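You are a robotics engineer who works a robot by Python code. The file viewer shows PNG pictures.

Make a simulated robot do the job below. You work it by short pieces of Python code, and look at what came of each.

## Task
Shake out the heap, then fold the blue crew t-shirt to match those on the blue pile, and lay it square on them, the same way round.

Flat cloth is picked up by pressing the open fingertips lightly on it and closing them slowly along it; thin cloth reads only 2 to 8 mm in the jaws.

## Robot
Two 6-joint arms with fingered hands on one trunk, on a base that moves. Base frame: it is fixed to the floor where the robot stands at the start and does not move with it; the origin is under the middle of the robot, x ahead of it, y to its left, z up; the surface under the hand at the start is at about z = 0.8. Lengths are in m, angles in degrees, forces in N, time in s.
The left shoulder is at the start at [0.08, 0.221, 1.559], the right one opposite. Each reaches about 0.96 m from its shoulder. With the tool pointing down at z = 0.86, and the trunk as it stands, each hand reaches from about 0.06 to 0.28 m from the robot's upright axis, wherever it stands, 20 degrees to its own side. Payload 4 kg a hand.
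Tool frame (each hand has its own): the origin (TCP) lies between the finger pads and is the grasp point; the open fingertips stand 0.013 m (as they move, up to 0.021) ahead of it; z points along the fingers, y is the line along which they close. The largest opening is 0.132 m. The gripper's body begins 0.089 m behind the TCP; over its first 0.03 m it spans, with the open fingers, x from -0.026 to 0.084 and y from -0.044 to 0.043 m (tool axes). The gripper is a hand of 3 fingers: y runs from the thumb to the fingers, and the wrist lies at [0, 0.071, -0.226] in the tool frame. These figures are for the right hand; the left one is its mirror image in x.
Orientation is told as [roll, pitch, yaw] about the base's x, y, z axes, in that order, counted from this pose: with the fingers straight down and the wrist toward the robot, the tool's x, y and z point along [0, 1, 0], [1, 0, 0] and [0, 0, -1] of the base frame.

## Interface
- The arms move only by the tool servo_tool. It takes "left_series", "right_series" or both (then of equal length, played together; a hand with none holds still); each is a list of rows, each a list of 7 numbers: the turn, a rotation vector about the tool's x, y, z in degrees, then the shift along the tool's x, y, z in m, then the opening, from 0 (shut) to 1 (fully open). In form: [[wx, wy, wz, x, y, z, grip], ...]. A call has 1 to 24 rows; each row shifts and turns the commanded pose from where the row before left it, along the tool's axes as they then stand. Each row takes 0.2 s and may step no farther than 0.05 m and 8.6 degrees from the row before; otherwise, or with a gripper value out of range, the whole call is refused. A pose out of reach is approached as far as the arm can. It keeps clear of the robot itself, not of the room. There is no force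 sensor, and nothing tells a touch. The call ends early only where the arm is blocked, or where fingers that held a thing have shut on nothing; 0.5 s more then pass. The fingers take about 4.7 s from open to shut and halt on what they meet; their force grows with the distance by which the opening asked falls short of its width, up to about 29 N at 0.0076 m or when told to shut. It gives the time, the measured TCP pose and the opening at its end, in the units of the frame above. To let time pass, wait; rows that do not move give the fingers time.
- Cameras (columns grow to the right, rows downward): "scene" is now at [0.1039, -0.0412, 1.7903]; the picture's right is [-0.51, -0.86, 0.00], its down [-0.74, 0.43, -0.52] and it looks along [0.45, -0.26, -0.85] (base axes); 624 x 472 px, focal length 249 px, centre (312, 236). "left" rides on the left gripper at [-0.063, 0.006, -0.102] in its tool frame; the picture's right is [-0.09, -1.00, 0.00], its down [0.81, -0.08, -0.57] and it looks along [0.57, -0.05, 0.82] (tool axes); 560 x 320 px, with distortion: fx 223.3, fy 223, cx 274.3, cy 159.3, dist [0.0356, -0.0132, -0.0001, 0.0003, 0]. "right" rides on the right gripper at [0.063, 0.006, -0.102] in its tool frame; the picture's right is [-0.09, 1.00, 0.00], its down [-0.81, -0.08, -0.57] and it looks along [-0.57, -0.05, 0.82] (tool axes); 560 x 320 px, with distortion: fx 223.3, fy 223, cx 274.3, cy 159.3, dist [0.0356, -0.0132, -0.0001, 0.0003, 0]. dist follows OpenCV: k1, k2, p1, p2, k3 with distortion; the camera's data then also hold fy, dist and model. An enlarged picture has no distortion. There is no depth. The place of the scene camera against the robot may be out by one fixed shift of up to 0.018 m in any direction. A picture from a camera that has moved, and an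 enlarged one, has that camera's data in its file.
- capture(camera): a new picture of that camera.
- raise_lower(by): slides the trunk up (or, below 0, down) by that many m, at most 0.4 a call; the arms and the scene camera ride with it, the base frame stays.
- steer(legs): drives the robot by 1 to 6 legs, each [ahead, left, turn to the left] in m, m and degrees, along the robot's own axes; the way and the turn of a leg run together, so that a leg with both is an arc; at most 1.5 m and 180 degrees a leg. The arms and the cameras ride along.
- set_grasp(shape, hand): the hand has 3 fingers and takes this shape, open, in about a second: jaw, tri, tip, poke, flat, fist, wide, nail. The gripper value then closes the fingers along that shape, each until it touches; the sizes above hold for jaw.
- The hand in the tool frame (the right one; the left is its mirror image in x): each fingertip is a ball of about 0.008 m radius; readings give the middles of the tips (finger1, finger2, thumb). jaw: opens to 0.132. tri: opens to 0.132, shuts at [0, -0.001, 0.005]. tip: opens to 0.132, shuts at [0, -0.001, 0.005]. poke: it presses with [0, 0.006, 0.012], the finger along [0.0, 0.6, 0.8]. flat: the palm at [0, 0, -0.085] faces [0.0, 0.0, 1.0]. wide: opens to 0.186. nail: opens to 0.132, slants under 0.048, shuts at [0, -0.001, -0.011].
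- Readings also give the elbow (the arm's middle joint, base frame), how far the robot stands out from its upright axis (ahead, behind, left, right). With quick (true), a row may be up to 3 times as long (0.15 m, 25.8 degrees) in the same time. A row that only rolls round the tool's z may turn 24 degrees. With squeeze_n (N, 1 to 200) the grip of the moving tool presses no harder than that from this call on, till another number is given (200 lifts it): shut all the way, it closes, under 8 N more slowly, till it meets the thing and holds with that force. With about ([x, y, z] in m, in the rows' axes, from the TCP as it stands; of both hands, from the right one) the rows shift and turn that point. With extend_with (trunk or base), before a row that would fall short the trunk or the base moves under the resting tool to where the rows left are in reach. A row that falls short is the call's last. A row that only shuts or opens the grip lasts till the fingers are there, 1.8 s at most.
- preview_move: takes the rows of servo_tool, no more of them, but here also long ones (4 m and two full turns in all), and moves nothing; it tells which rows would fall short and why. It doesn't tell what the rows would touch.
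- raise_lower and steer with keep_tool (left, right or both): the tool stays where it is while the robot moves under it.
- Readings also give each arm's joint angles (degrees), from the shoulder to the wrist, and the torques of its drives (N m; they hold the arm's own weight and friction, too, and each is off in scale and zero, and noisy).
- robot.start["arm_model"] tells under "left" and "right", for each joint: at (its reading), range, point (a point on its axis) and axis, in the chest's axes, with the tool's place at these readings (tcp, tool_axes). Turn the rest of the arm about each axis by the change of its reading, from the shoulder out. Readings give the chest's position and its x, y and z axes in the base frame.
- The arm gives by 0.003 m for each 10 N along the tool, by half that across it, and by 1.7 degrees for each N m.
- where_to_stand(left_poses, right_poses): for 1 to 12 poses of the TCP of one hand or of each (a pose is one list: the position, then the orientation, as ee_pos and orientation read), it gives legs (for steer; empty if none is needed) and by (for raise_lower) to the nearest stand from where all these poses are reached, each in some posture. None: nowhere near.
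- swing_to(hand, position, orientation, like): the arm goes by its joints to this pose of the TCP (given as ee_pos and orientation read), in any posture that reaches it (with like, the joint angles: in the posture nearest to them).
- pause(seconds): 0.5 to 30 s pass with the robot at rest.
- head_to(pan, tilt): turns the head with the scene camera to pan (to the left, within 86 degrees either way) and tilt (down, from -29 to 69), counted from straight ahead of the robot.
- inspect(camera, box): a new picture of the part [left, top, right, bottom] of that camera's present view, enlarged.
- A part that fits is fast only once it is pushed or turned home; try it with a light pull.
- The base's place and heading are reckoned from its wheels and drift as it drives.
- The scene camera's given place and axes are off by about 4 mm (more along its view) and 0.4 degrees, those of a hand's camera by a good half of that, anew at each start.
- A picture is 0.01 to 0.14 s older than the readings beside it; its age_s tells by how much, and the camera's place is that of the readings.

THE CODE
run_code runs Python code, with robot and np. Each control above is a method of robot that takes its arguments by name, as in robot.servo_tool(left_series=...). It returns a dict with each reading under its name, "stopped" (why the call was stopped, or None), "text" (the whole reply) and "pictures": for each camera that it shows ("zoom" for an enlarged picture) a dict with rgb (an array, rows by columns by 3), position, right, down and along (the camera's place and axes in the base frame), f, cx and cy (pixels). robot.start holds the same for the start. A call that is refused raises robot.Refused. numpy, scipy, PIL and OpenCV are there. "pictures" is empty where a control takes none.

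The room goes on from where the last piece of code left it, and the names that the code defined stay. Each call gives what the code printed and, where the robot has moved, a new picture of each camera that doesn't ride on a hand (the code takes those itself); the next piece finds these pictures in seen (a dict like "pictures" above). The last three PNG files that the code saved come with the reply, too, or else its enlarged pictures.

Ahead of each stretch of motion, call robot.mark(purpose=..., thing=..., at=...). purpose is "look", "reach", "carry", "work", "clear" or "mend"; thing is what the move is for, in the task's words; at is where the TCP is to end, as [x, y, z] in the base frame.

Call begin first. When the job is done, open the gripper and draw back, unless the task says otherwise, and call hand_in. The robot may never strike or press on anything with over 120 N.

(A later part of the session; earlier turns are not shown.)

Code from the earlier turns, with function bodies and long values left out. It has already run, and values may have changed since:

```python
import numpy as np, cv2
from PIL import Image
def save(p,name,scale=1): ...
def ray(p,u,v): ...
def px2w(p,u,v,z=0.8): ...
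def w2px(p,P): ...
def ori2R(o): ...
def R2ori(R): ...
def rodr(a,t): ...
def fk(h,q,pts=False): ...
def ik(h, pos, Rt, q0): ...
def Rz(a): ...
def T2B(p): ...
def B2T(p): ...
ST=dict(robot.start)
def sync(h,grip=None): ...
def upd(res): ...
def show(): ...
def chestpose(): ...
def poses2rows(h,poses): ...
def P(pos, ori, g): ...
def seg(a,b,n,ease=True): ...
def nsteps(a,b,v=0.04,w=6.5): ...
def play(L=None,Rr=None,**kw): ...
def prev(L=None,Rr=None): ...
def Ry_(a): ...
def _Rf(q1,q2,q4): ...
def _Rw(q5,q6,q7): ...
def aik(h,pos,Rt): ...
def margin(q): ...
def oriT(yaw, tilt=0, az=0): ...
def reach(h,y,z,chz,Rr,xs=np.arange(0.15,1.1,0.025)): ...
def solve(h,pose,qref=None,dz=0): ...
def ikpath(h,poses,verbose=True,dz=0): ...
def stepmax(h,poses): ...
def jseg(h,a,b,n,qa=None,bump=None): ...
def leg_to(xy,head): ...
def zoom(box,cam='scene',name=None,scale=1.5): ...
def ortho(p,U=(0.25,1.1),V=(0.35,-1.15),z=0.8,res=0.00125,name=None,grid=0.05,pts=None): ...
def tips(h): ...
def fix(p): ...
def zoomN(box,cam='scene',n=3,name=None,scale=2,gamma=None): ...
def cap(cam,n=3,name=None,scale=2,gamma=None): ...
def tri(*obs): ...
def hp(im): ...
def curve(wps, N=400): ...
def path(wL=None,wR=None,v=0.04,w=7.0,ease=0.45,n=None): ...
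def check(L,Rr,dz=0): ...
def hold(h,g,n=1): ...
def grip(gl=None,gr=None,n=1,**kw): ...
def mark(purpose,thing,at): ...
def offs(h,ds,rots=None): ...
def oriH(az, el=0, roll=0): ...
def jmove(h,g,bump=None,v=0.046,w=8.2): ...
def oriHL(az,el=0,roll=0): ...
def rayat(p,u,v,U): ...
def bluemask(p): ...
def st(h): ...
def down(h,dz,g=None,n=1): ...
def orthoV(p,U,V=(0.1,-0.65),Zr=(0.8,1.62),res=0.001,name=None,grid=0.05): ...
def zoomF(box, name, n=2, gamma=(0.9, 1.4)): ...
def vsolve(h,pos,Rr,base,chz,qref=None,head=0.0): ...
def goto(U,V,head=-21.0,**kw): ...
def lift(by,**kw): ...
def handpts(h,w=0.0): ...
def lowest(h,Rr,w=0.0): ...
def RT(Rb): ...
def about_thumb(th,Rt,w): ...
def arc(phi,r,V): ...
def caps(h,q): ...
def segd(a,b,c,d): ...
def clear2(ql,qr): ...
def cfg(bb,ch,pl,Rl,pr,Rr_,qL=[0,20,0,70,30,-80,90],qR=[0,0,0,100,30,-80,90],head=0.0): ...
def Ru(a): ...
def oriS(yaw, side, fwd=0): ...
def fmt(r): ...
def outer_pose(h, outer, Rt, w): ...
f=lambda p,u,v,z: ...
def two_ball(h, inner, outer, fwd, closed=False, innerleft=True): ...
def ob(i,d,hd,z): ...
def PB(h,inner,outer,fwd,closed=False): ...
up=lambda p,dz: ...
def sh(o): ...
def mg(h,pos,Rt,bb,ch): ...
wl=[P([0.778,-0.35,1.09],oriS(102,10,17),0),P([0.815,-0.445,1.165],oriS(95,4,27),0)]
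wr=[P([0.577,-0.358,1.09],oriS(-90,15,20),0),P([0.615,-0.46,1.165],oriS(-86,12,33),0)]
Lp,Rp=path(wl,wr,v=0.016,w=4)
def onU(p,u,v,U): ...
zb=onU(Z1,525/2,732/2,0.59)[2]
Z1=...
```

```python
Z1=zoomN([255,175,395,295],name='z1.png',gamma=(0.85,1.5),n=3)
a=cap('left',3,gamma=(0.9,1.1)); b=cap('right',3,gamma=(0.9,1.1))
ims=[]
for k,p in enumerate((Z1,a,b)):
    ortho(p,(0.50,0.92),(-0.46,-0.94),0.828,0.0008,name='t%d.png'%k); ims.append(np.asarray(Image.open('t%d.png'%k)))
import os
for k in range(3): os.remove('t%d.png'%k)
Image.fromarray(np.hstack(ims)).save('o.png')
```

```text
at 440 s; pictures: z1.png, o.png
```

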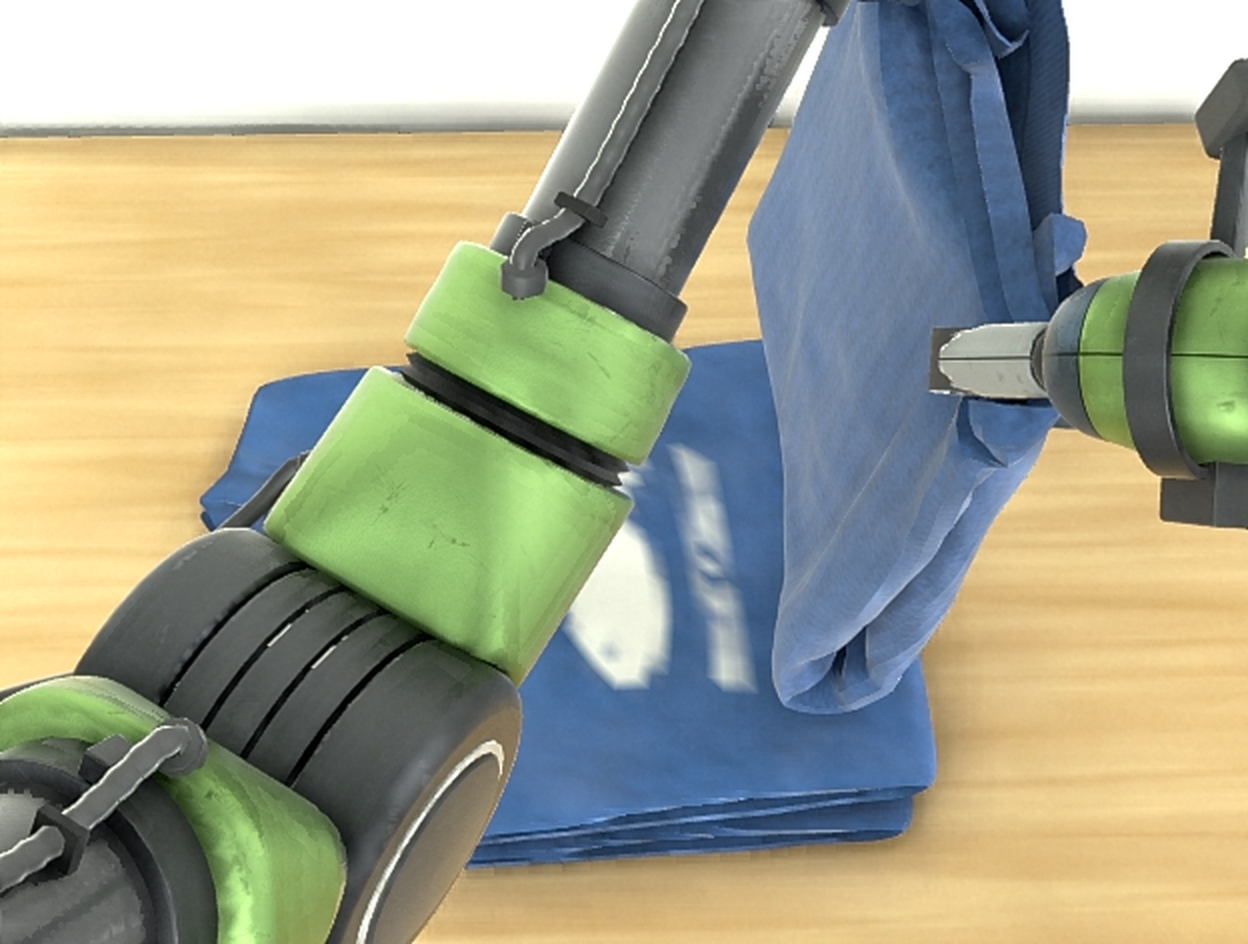

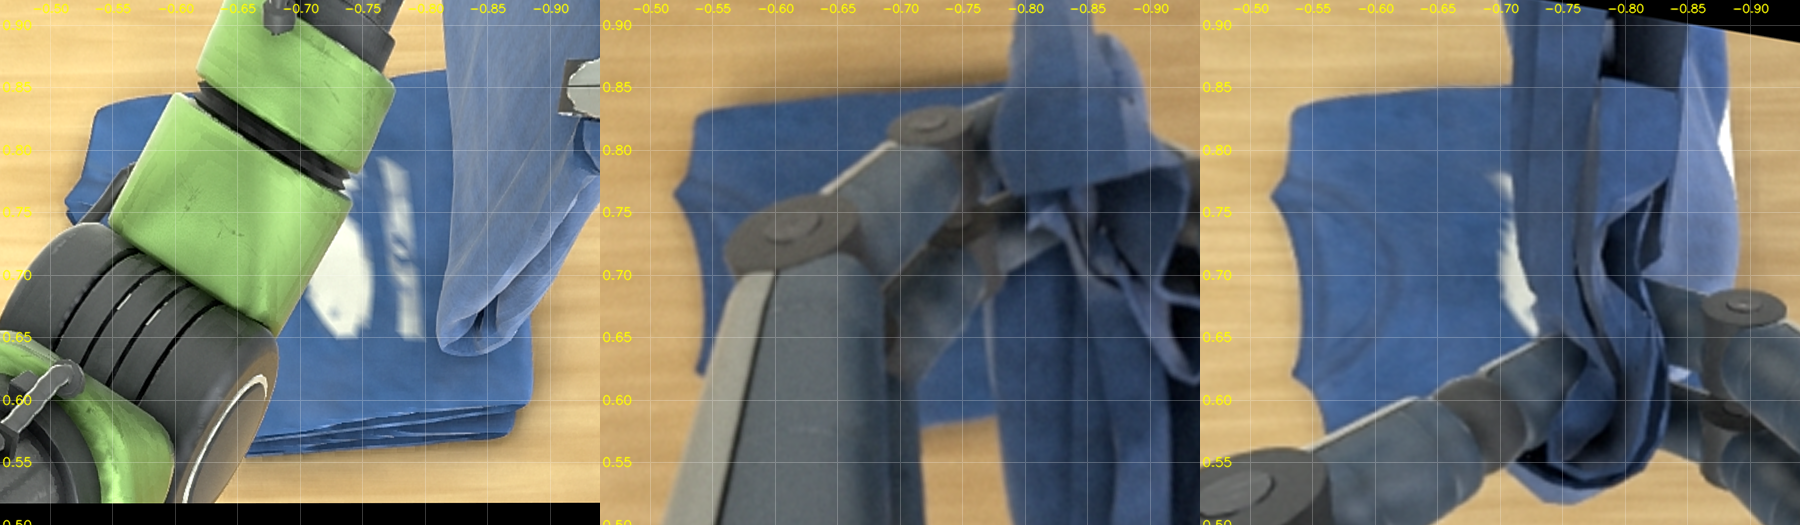

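```python
for z in(0.86,0.88,0.90,0.92,0.94,0.96):
    p1=f(Z1,750,240,z); p2=f(Z1,777,672,z); print(z,p1,p2,round(np.linalg.norm(p1-p2),3),'bottom',f(Z1,835,712,z-0.02),'right',f(Z1,897,685,z))
b=cap('right',1,'r.png',gamma=(0.8,1.3)); b2=zoomN([270,0,370,170],cam='right',n=1,name='r2.png',gamma=(0.8,1.3)); print(ST['t'] if 't' in ST else '')
```

```text
0.86 [ 0.91  -0.809  0.86 ] [ 0.643 -0.806  0.86 ] 0.267 bottom [ 0.631 -0.836  0.84 ] right [ 0.636 -0.864  0.86 ]
0.88 [ 0.894 -0.806  0.88 ] [ 0.633 -0.803  0.88 ] 0.261 bottom [ 0.622 -0.833  0.86 ] right [ 0.626 -0.86   0.88 ]
0.9 [ 0.878 -0.803  0.9  ] [ 0.623 -0.801  0.9  ] 0.255 bottom [ 0.612 -0.829  0.88 ] right [ 0.617 -0.856  0.9  ]
0.92 [ 0.862 -0.8    0.92 ] [ 0.613 -0.798  0.92 ] 0.249 bottom [ 0.603 -0.826  0.9  ] right [ 0.607 -0.851  0.92 ]
0.94 [ 0.846 -0.798  0.94 ] [ 0.604 -0.795  0.94 ] 0.242 bottom [ 0.594 -0.822  0.92 ] right [ 0.597 -0.847  0.94 ]
0.96 [ 0.83  -0.795  0.96 ] [ 0.594 -0.792  0.96 ] 0.236 bottom [ 0.584 -0.819  0.94 ] right [ 0.588 -0.843  0.96 ]
434.9
at 443 s; pictures: r.png, r2.png
```

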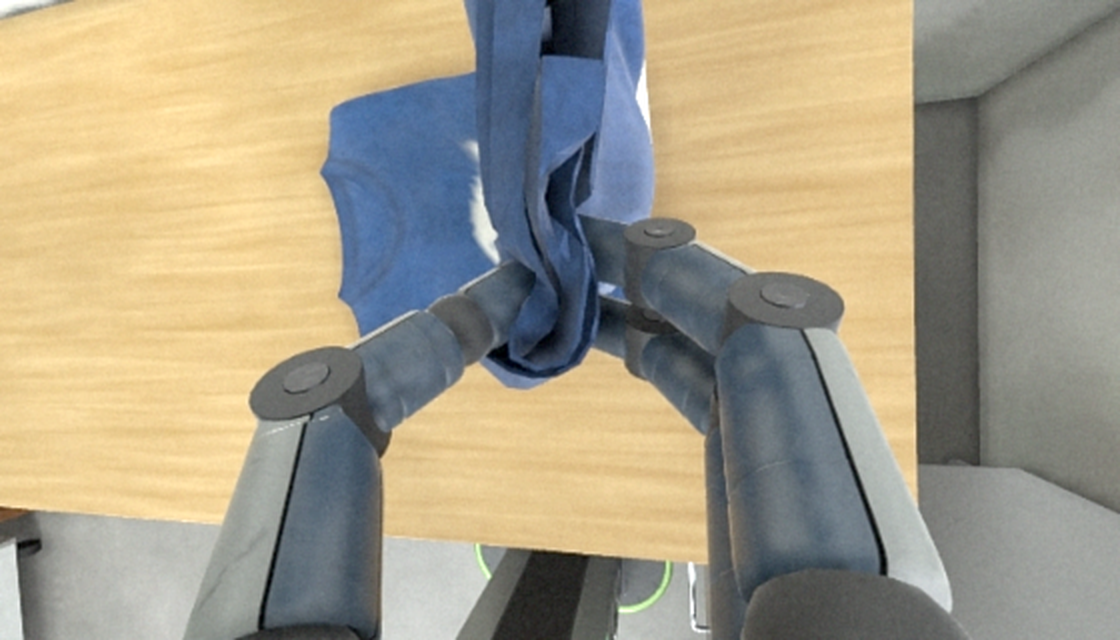

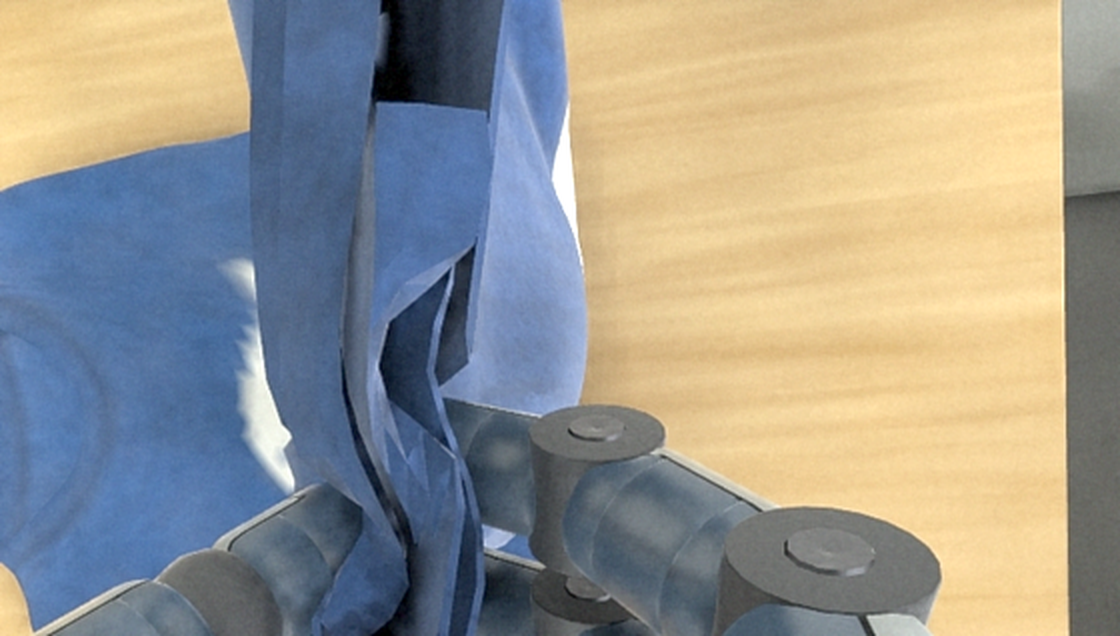

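```python
wl=[P([0.803,-0.872,1.14],oriS(94,3,25),0),P([0.802,-0.878,1.112],oriS(93,2,23),0)]
wr=[P([0.603,-0.897,1.145],oriS(-85,11,32),0),P([0.602,-0.903,1.118],oriS(-85,10,30),0)]
Lp,Rp=path(wl,wr,v=0.008,w=3)
ok=check(Lp,Rp)
if ok:
    mark('carry','folded blue crew t-shirt',[0.70,-0.89,1.115])
    play(Lp,Rp); show()
    Z1=zoomN([255,175,415,305],name='z1.png',gamma=(0.85,1.5),n=1)
    b=cap('right',1,'r.png',gamma=(0.8,1.2)); a=cap('left',1,'l.png',gamma=(0.8,1.2))
```

```text
left margins [38, 38, 39, 39, 40, 41, 42, 43, 43, 44, 44] maxjump 1.9 end q [-34.  42.   0.  69.  20. -71. 118.]
  n 11 step (np.float64(0.6), np.float64(0.008))
right margins [9, 9, 9, 9, 8, 8, 8, 7, 7, 8, 8] maxjump 1.3 end q [  18.   -3.    0.  133.   59. -107.   89.]
  n 11 step (np.float64(0.6), np.float64(0.008))
left T [ 0.8023 -0.8769  1.1119] [-23.3  -0.6  92.8] w 0.0131 err [ 0.6  0.9 -0.1] q [-34.2, 41.3, 0.0, 70.6, 20.0, -71.6, 118.8]
right T [ 0.602  -0.9016  1.118 ] [ 30.9   7.5 -85.8] w 0.0139 err [0.5 1.4 0. ] q [17.7, -3.4, 0.0, 133.8, 58.8, -107.0, 89.3]
t 445.4 stopped None base [-0.1347, -0.6933, -21.1] chest [-0.1297, -0.693, 1.4856]
at 446 s; pictures: scene, z1.png, r.png, l.png
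```

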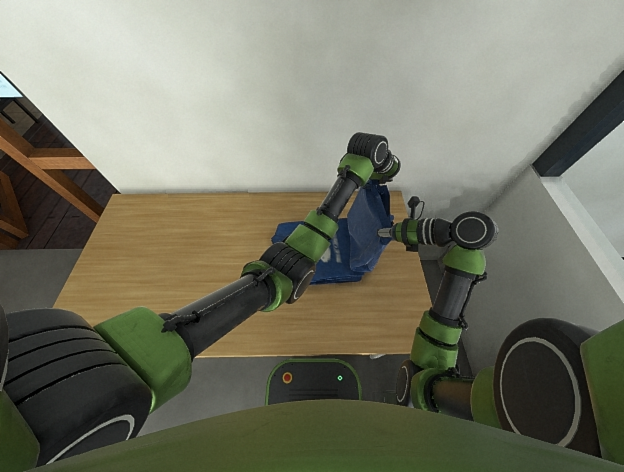

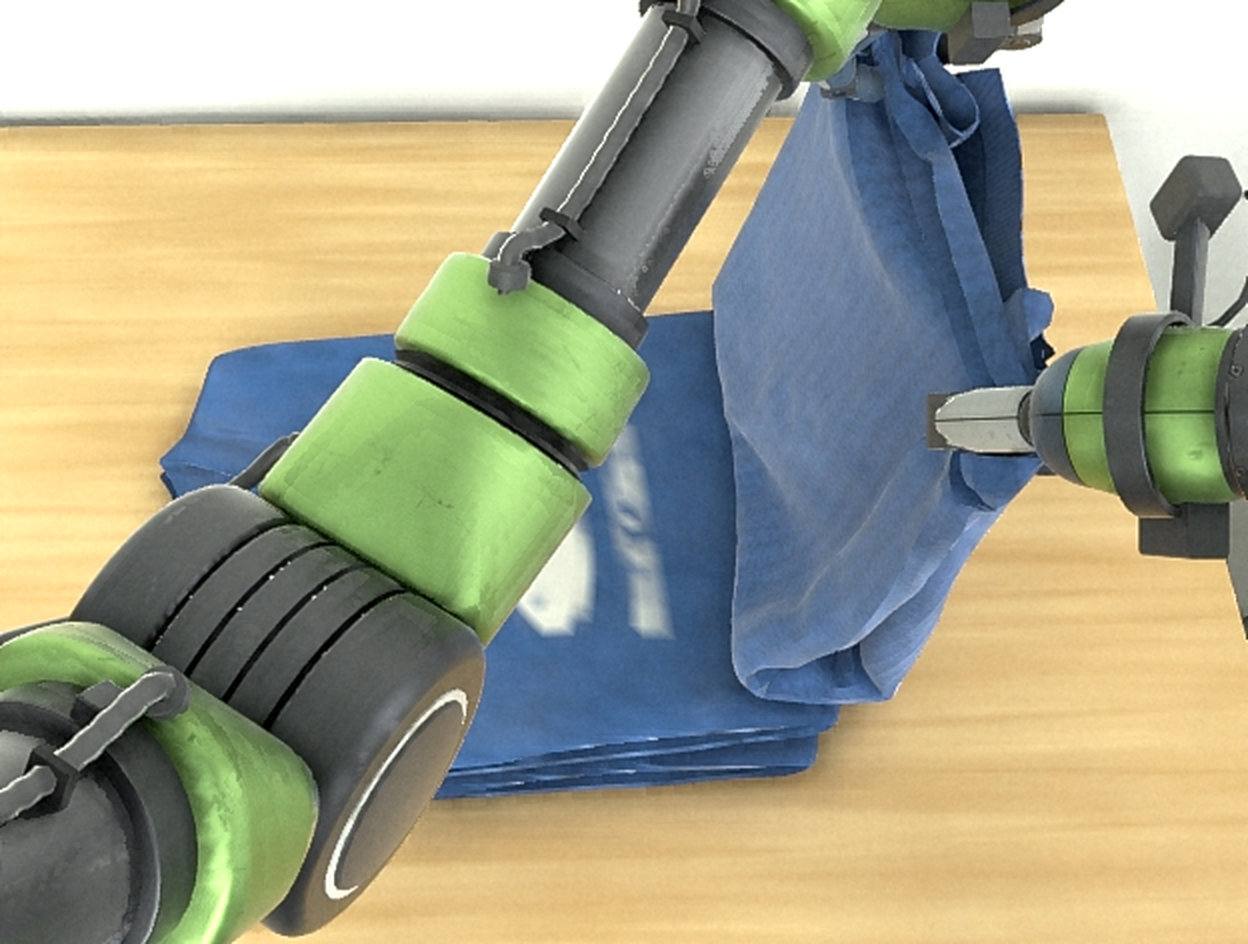

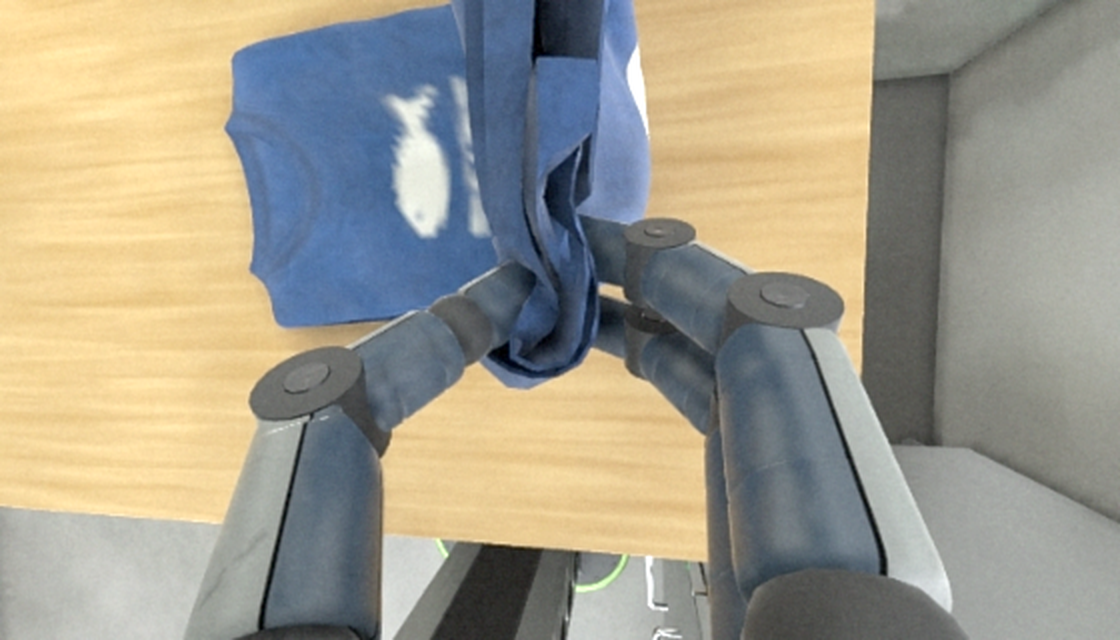

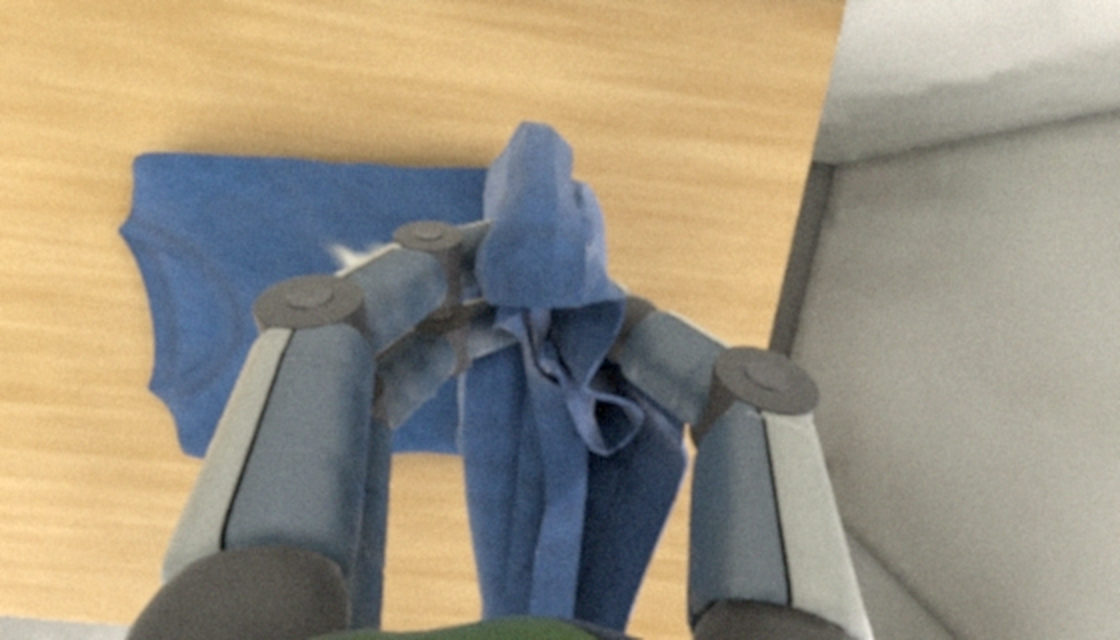

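```python
for z in(0.84,0.85,0.86,0.87):
    print(z,'far bulge',f(Z1,713,285,z),'near bulge',f(Z1,733,660,z),'bottom L',f(Z1,765,698,z),'bottom R',f(Z1,888,700,z))
print('pile corner',f(Z1,835,722,0.835),'pile far rim',f(Z1,710,312,0.835),'near rim',f(Z1,760,728,0.838))
Z2=zoomN([335,235,395,290],name='z2.png',gamma=(0.8,1.6),n=2)
```

```text
0.84 far bulge [ 0.877 -0.837  0.84 ] near bulge [ 0.629 -0.829  0.84 ] bottom L [ 0.607 -0.844  0.84 ] bottom R [ 0.606 -0.909  0.84 ]
0.85 far bulge [ 0.87  -0.835  0.85 ] near bulge [ 0.625 -0.828  0.85 ] bottom L [ 0.603 -0.842  0.85 ] bottom R [ 0.602 -0.906  0.85 ]
0.86 far bulge [ 0.862 -0.833  0.86 ] near bulge [ 0.62  -0.826  0.86 ] bottom L [ 0.599 -0.841  0.86 ] bottom R [ 0.598 -0.904  0.86 ]
0.87 far bulge [ 0.855 -0.832  0.87 ] near bulge [ 0.615 -0.824  0.87 ] bottom L [ 0.594 -0.839  0.87 ] bottom R [ 0.593 -0.901  0.87 ]
pile corner [ 0.596 -0.881  0.835] pile far rim [ 0.861 -0.834  0.835] near rim [ 0.591 -0.841  0.838]
at 446 s; pictures: z2.png
```

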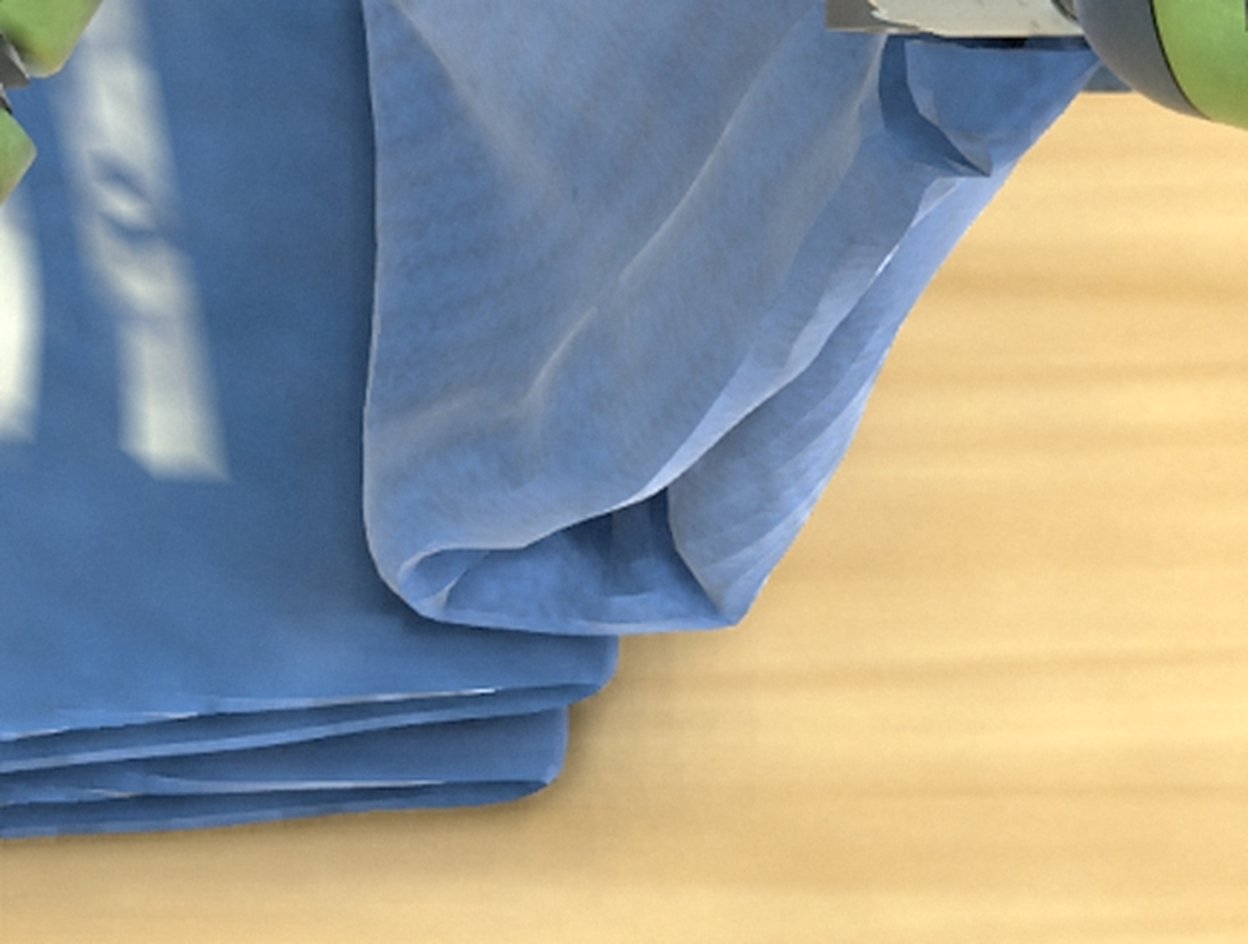

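```python
wl=[P([0.794,-0.881,1.139],oriS(93,2,23),0)]
wr=[P([0.594,-0.917,1.145],oriS(-84,10,30),0)]
Lp,Rp=path(wl,wr,v=0.005,w=3)
ok=check(Lp,Rp)
if ok:
    mark('carry','folded blue crew t-shirt',[0.694,-0.90,1.142])
    play(Lp,Rp); show()
    Z1=zoomN([255,175,415,305],name='z1.png',gamma=(0.85,1.5),n=1)
    Z2=zoomN([335,235,395,290],name='z2.png',gamma=(0.8,1.6),n=1)
```

```text
left margins [44, 44, 43, 42, 42, 41, 41, 40] maxjump 1.9 end q [-35.  43.   0.  72.  20. -75. 120.]
  n 8 step (np.float64(0.0), np.float64(0.004))
right margins [7, 7, 6, 5, 4, 3, 3, 3] maxjump 1.0 end q [  21.    0.    0.  135.   62. -112.   92.]
  n 8 step (np.float64(0.2), np.float64(0.005))
left T [ 0.7938 -0.8799  1.1391] [-23.2  -0.7  92.9] w 0.0131 err [0.3 1.1 0.1] q [-34.8, 42.0, 0.0, 74.2, 19.1, -75.5, 121.0]
right T [ 0.5943 -0.9158  1.1448] [ 30.6   7.2 -84.9] w 0.0139 err [ 0.7  1.1 -0.2] q [20.7, -0.4, 0.0, 136.4, 62.4, -112.6, 93.0]
t 448.5 stopped None base [-0.1347, -0.6933, -21.1] chest [-0.1297, -0.6931, 1.4856]
at 449 s; pictures: scene, z1.png, z2.png
```

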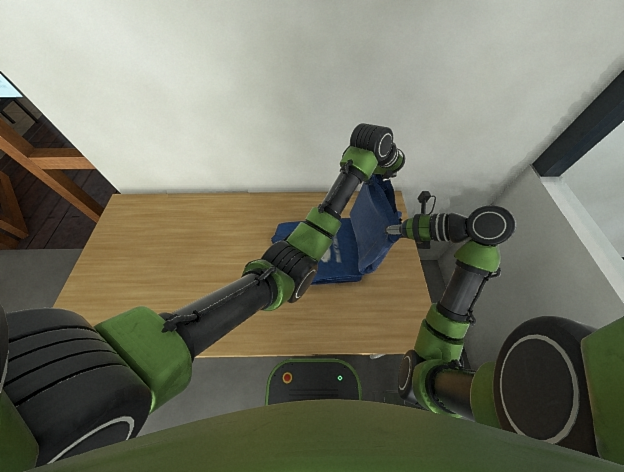

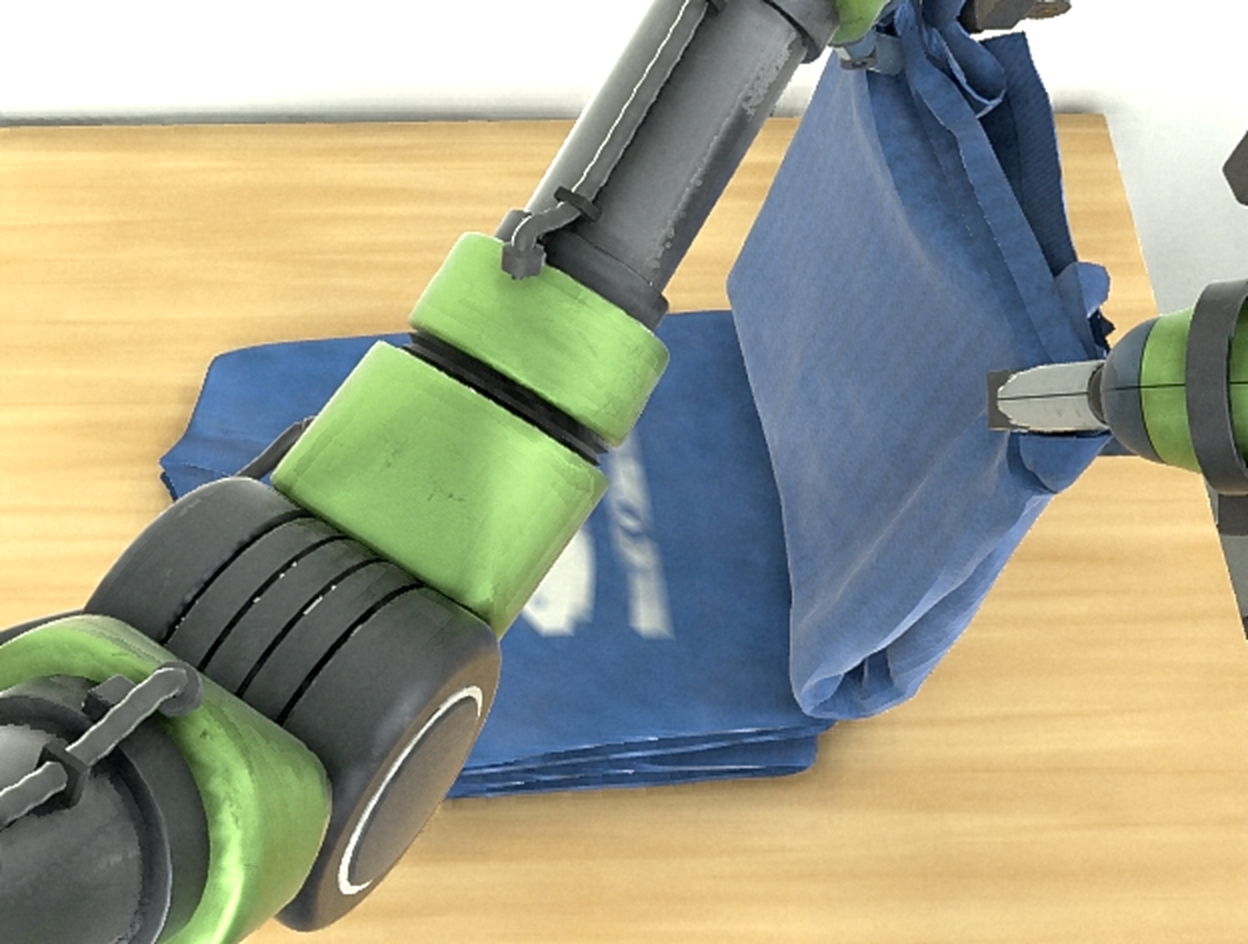

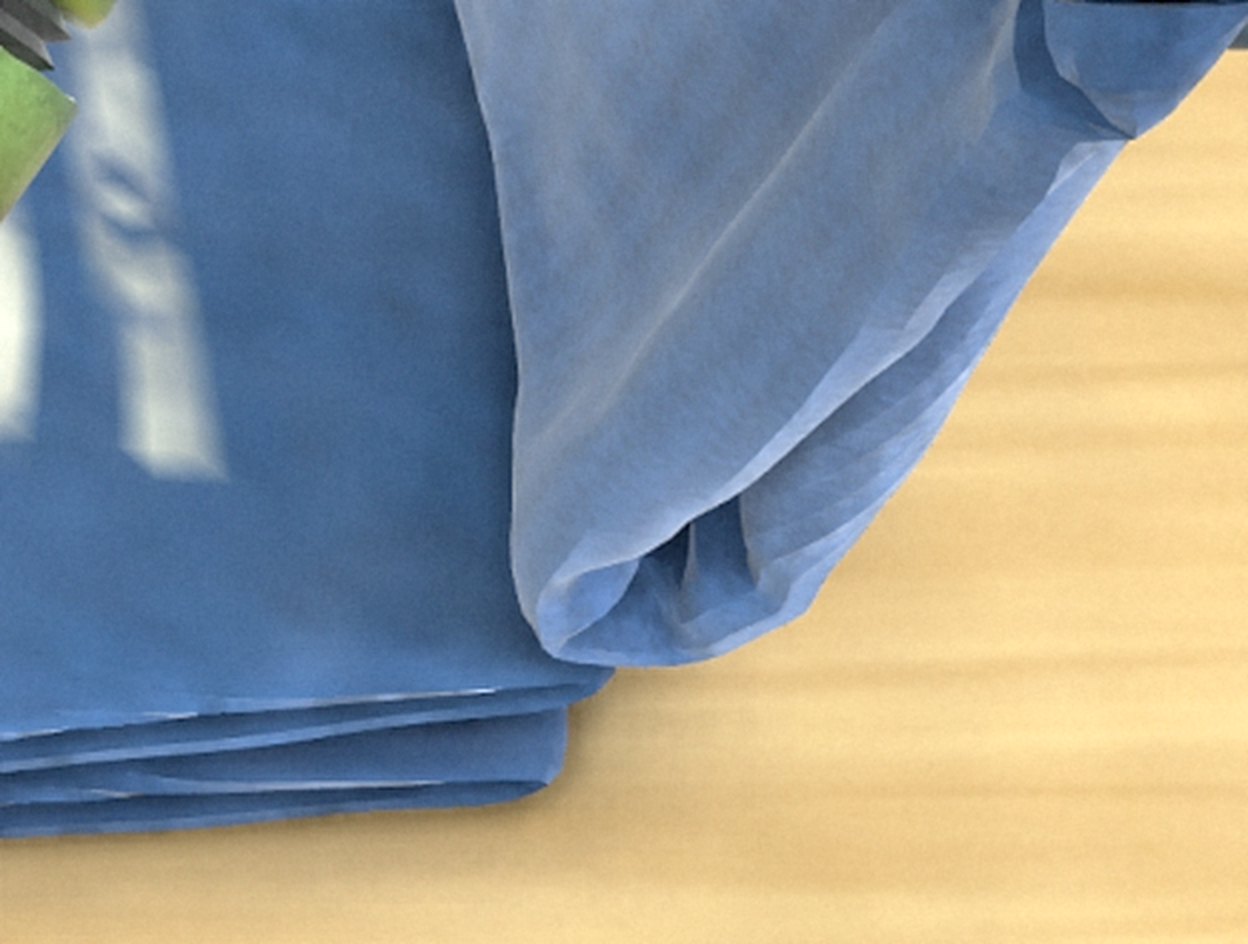

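```python
for z in(0.84,0.85,0.86):
    print(z,'far bulge',f(Z1,728,282,z),'near bulge',f(Z1,790,670,z),'bottom L',f(Z1,808,715,z),'bottom',f(Z1,850,720,z),'bottom R',f(Z1,915,695,z))
ea=np.array([np.sin(np.radians(5)),-np.cos(np.radians(5)),0]); ew=np.array([np.cos(np.radians(5)),np.sin(np.radians(5)),0])
Cf=np.array([0.722,-0.871,0])
Nf=Cf-0.297*ea-0.1035*ew; Ff=Cf-0.291*ea+0.0955*ew; print(Nf,Ff)
def key(back,z,sl,fl,sr,fr,yl,dN=0,dF=0,dU=0):
    return P(Ff+back*ea+[dU,dF,z-0.006*min(1,(z-0.85)/0.25)],oriS(yl,sl,fl),0),P(Nf+back*ea+[dU,dN,z],oriS(-84,sr,fr),0)
KK=[key(0.27,1.118,-2,21,6,27,92,dN=-0.022,dF=0,dU=-0.012),key(0.19,1.055,-10,18,-3,20,88,dN=-0.012,dU=-0.006),key(0.11,0.98,-17,16,-11,14,85,dN=-0.004)]
wl=[k[0] for k in KK]; wr=[k[1] for k in KK]
print([B2T(k[0]).round(3) for k in wl],[B2T(k[0]).round(3) for k in wr])
Lp,Rp=path(wl,wr,v=0.016,w=4)
ok=check(Lp,Rp); prev(Lp,Rp)
```

```text
0.84 far bulge [ 0.879 -0.846  0.84 ] near bulge [ 0.623 -0.859  0.84 ] bottom L [ 0.598 -0.866  0.84 ] bottom [ 0.595 -0.888  0.84 ] bottom R [ 0.609 -0.923  0.84 ]
0.85 far bulge [ 0.872 -0.844  0.85 ] near bulge [ 0.619 -0.857  0.85 ] bottom L [ 0.594 -0.864  0.85 ] bottom [ 0.591 -0.885  0.85 ] bottom R [ 0.605 -0.921  0.85 ]
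0.86 far bulge [ 0.864 -0.842  0.86 ] near bulge [ 0.614 -0.855  0.86 ] bottom L [ 0.589 -0.862  0.86 ] bottom [ 0.587 -0.883  0.86 ] bottom R [ 0.6   -0.918  0.86 ]
[ 0.59300859 -0.58415079  0.        ] [ 0.79177427 -0.57278397  0.        ]
[array([ 0.803, -0.842,  1.112]), array([ 0.802, -0.762,  1.05 ]), array([ 0.801, -0.682,  0.977])] [array([ 0.605, -0.875,  1.118]), array([ 0.604, -0.785,  1.055]), array([ 0.603, -0.698,  0.98 ])]
left margins [41, 41, 41, 41, 41, 41, 40, 40, 40, 40, 40, 40, 39, 39, 39, 39, 39, 38, 38] maxjump 2.5 end q [ -8.  27.   0.  68.  55. -77.  85.]
  n 19 step (np.float64(1.3), np.float64(0.015))
right margins [3, 4, 5, 7, 8, 9, 10, 12, 13, 14, 15, 16, 18, 19, 20, 21, 22, 23, 24] maxjump 3.3 end q [-28.   5.   0. 107.  22. -91. 111.]
  n 19 step (np.float64(1.7), np.float64(0.016))
every row is in reach
left fingertips at the last pose, as now bent (base frame): [[0.52, -0.919, 0.974], [0.497, -0.912, 0.968], [0.5, -0.931, 0.979]]
right fingertips at the last pose, as now bent (base frame): [[0.322, -0.879, 0.981], [0.299, -0.874, 0.976], [0.315, -0.859, 0.978]]
at 449 s; pictures: scene
```

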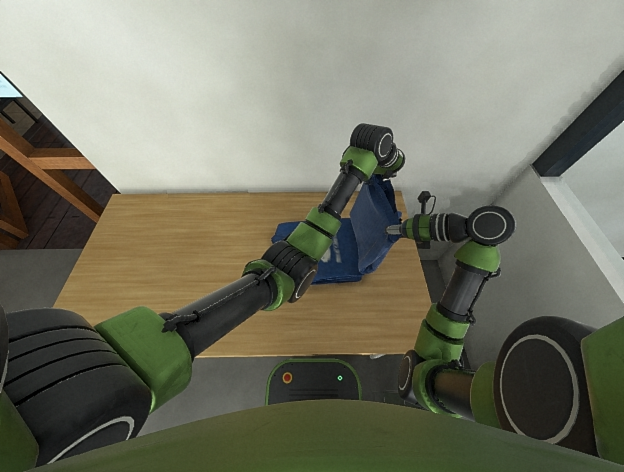

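```python
KK=[key(0.27,1.12,-2,21,6,27,92,dN=-0.022,dF=0,dU=-0.012),key(0.19,1.061,-10,18,-3,20,88,dN=-0.012,dU=-0.008),key(0.11,0.988,-17,16,-11,14,85,dN=-0.004,dU=-0.003)]
wl=[k[0] for k in KK]; wr=[k[1] for k in KK]
Lp,Rp=path(wl,wr,v=0.015,w=4)
ok=check(Lp,Rp)
if ok:
    mark('carry','folded blue crew t-shirt',[0.70,-0.69,0.988])
    play(Lp,Rp); show()
    Z1=zoomN([255,175,415,305],name='z1.png',gamma=(0.85,1.5),n=1)
    b=cap('right',1,'r.png',gamma=(0.8,1.2)); a=cap('left',1,'l.png',gamma=(0.8,1.2))
```

```text
left margins [41, 41, 41, 41, 40, 40, 40, 40, 40, 39, 39, 39, 39, 39, 38, 38, 38, 38, 37, 37] maxjump 2.3 end q [ -8.  27.   0.  70.  55. -78.  86.]
  n 20 step (np.float64(1.3), np.float64(0.014))
right margins [3, 4, 5, 6, 7, 9, 10, 11, 12, 13, 14, 15, 16, 17, 18, 19, 20, 21, 22, 23] maxjump 3.2 end q [-28.   5.   0. 109.  22. -92. 111.]
  n 20 step (np.float64(1.6), np.float64(0.015))
left T [ 0.7981 -0.6806  0.9848] [-17.6  15.5  85.2] w 0.013 err [0.4 1.8 0.1] q [-8.5, 25.6, 0.0, 72.6, 54.6, -78.1, 87.4]
right T [ 0.5998 -0.6964  0.9878] [ 13.1 -12.3 -83.9] w 0.0115 err [ 0.7  1.2 -0.2] q [-28.6, 4.1, 0.0, 109.9, 21.5, -92.3, 111.6]
t 454.3 stopped None base [-0.1347, -0.6933, -21.0] chest [-0.1289, -0.6913, 1.4856]
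at 454 s; pictures: scene, z1.png, r.png, l.png
```

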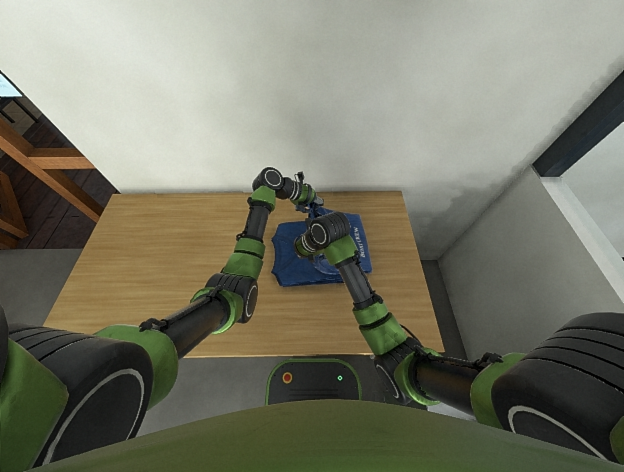

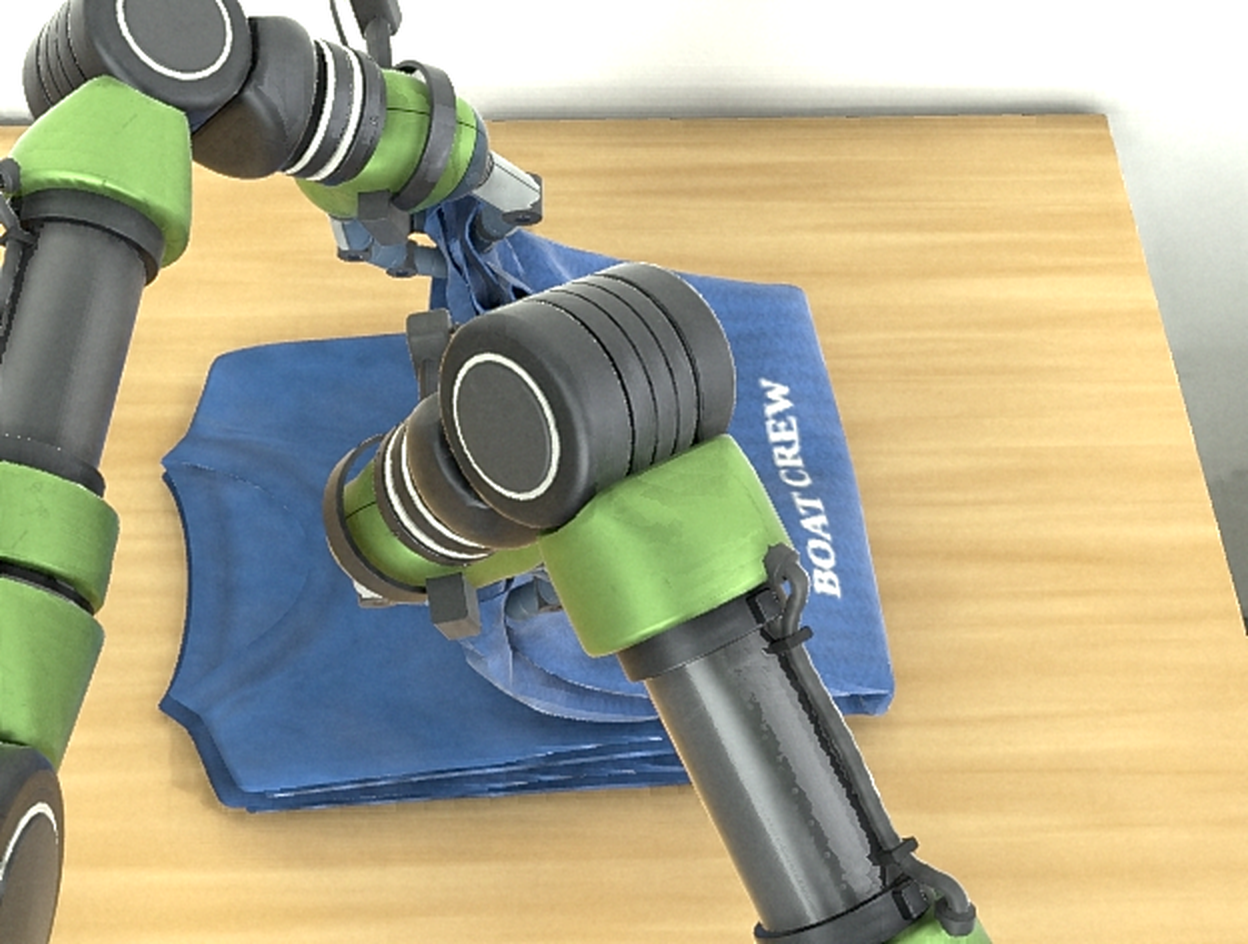

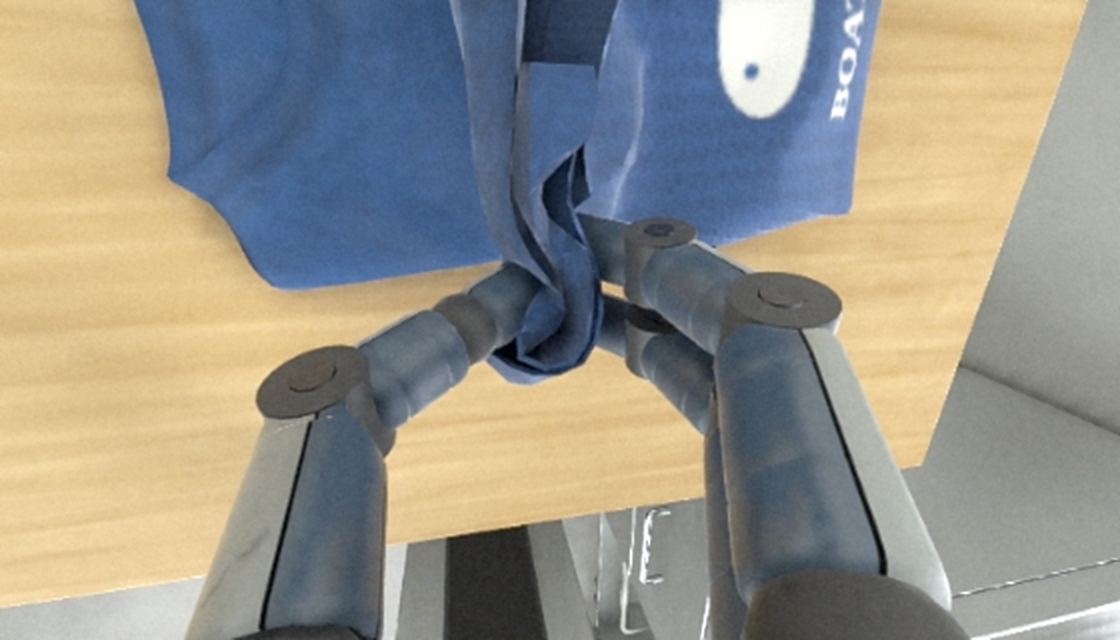

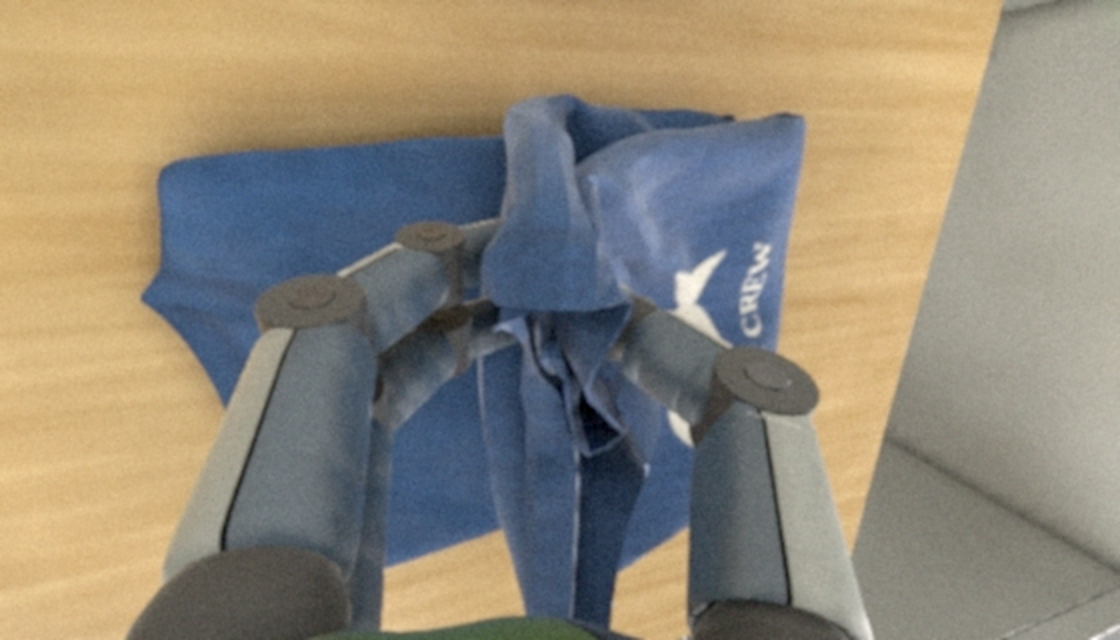

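```python
for z in(0.845,0.855,0.865,0.875):
    print(z,'near corner',f(Z1,890,700,z),'far corner',f(Z1,803,288,z),'text B bottom',f(Z1,842,590,z),'W bottom',f(Z1,788,390,z),'edge at text',f(Z1,878,590,z))
print('far corner',tri((a,803/2,117/2),(Z1,803/2,288/2)),'near corner',tri((b,850/2,211/2),(Z1,892/2,695/2)))
print('B',tri((b,838/2,119/2),(Z1,827/2,597/2)),'W',tri((a,762/2,244/2),(Z1,775/2,381/2)))
print('fish eye', [f(b,750,71,z) for z in(0.86,0.88,0.90)])
Z2=zoomN([305,235,385,295],name='z2.png',gamma=(0.8,1.6),n=2)
a2=zoomN([240,30,420,140],cam='left',n=2,name='l.png',gamma=(0.8,1.4))
```

```text
0.845 near corner [ 0.604 -0.907  0.845] far corner [ 0.871 -0.889  0.845] text B bottom [ 0.669 -0.89   0.845] W bottom [ 0.798 -0.873  0.845] edge at text [ 0.669 -0.909  0.845]
0.855 near corner [ 0.6   -0.905  0.855] far corner [ 0.864 -0.886  0.855] text B bottom [ 0.663 -0.887  0.855] W bottom [ 0.791 -0.87   0.855] edge at text [ 0.663 -0.906  0.855]
0.865 near corner [ 0.596 -0.902  0.865] far corner [ 0.856 -0.884  0.865] text B bottom [ 0.658 -0.885  0.865] W bottom [ 0.785 -0.868  0.865] edge at text [ 0.658 -0.904  0.865]
0.875 near corner [ 0.591 -0.9    0.875] far corner [ 0.849 -0.881  0.875] text B bottom [ 0.653 -0.882  0.875] W bottom [ 0.778 -0.866  0.875] edge at text [ 0.653 -0.901  0.875]
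far corner (array([ 0.8609, -0.8841,  0.8542]), [0.0035, 0.0035]) near corner (array([ 0.6022, -0.9062,  0.8594]), [0.0015, 0.0015])
B (array([ 0.6526, -0.8758,  0.8692]), [0.0006, 0.0006]) W (array([ 0.7867, -0.8584,  0.8669]), [0.0034, 0.0034])
fish eye [array([ 0.675, -0.826,  0.86 ]), array([ 0.672, -0.814,  0.88 ]), array([ 0.669, -0.801,  0.9  ])]
at 454 s; pictures: z2.png, l.png
```

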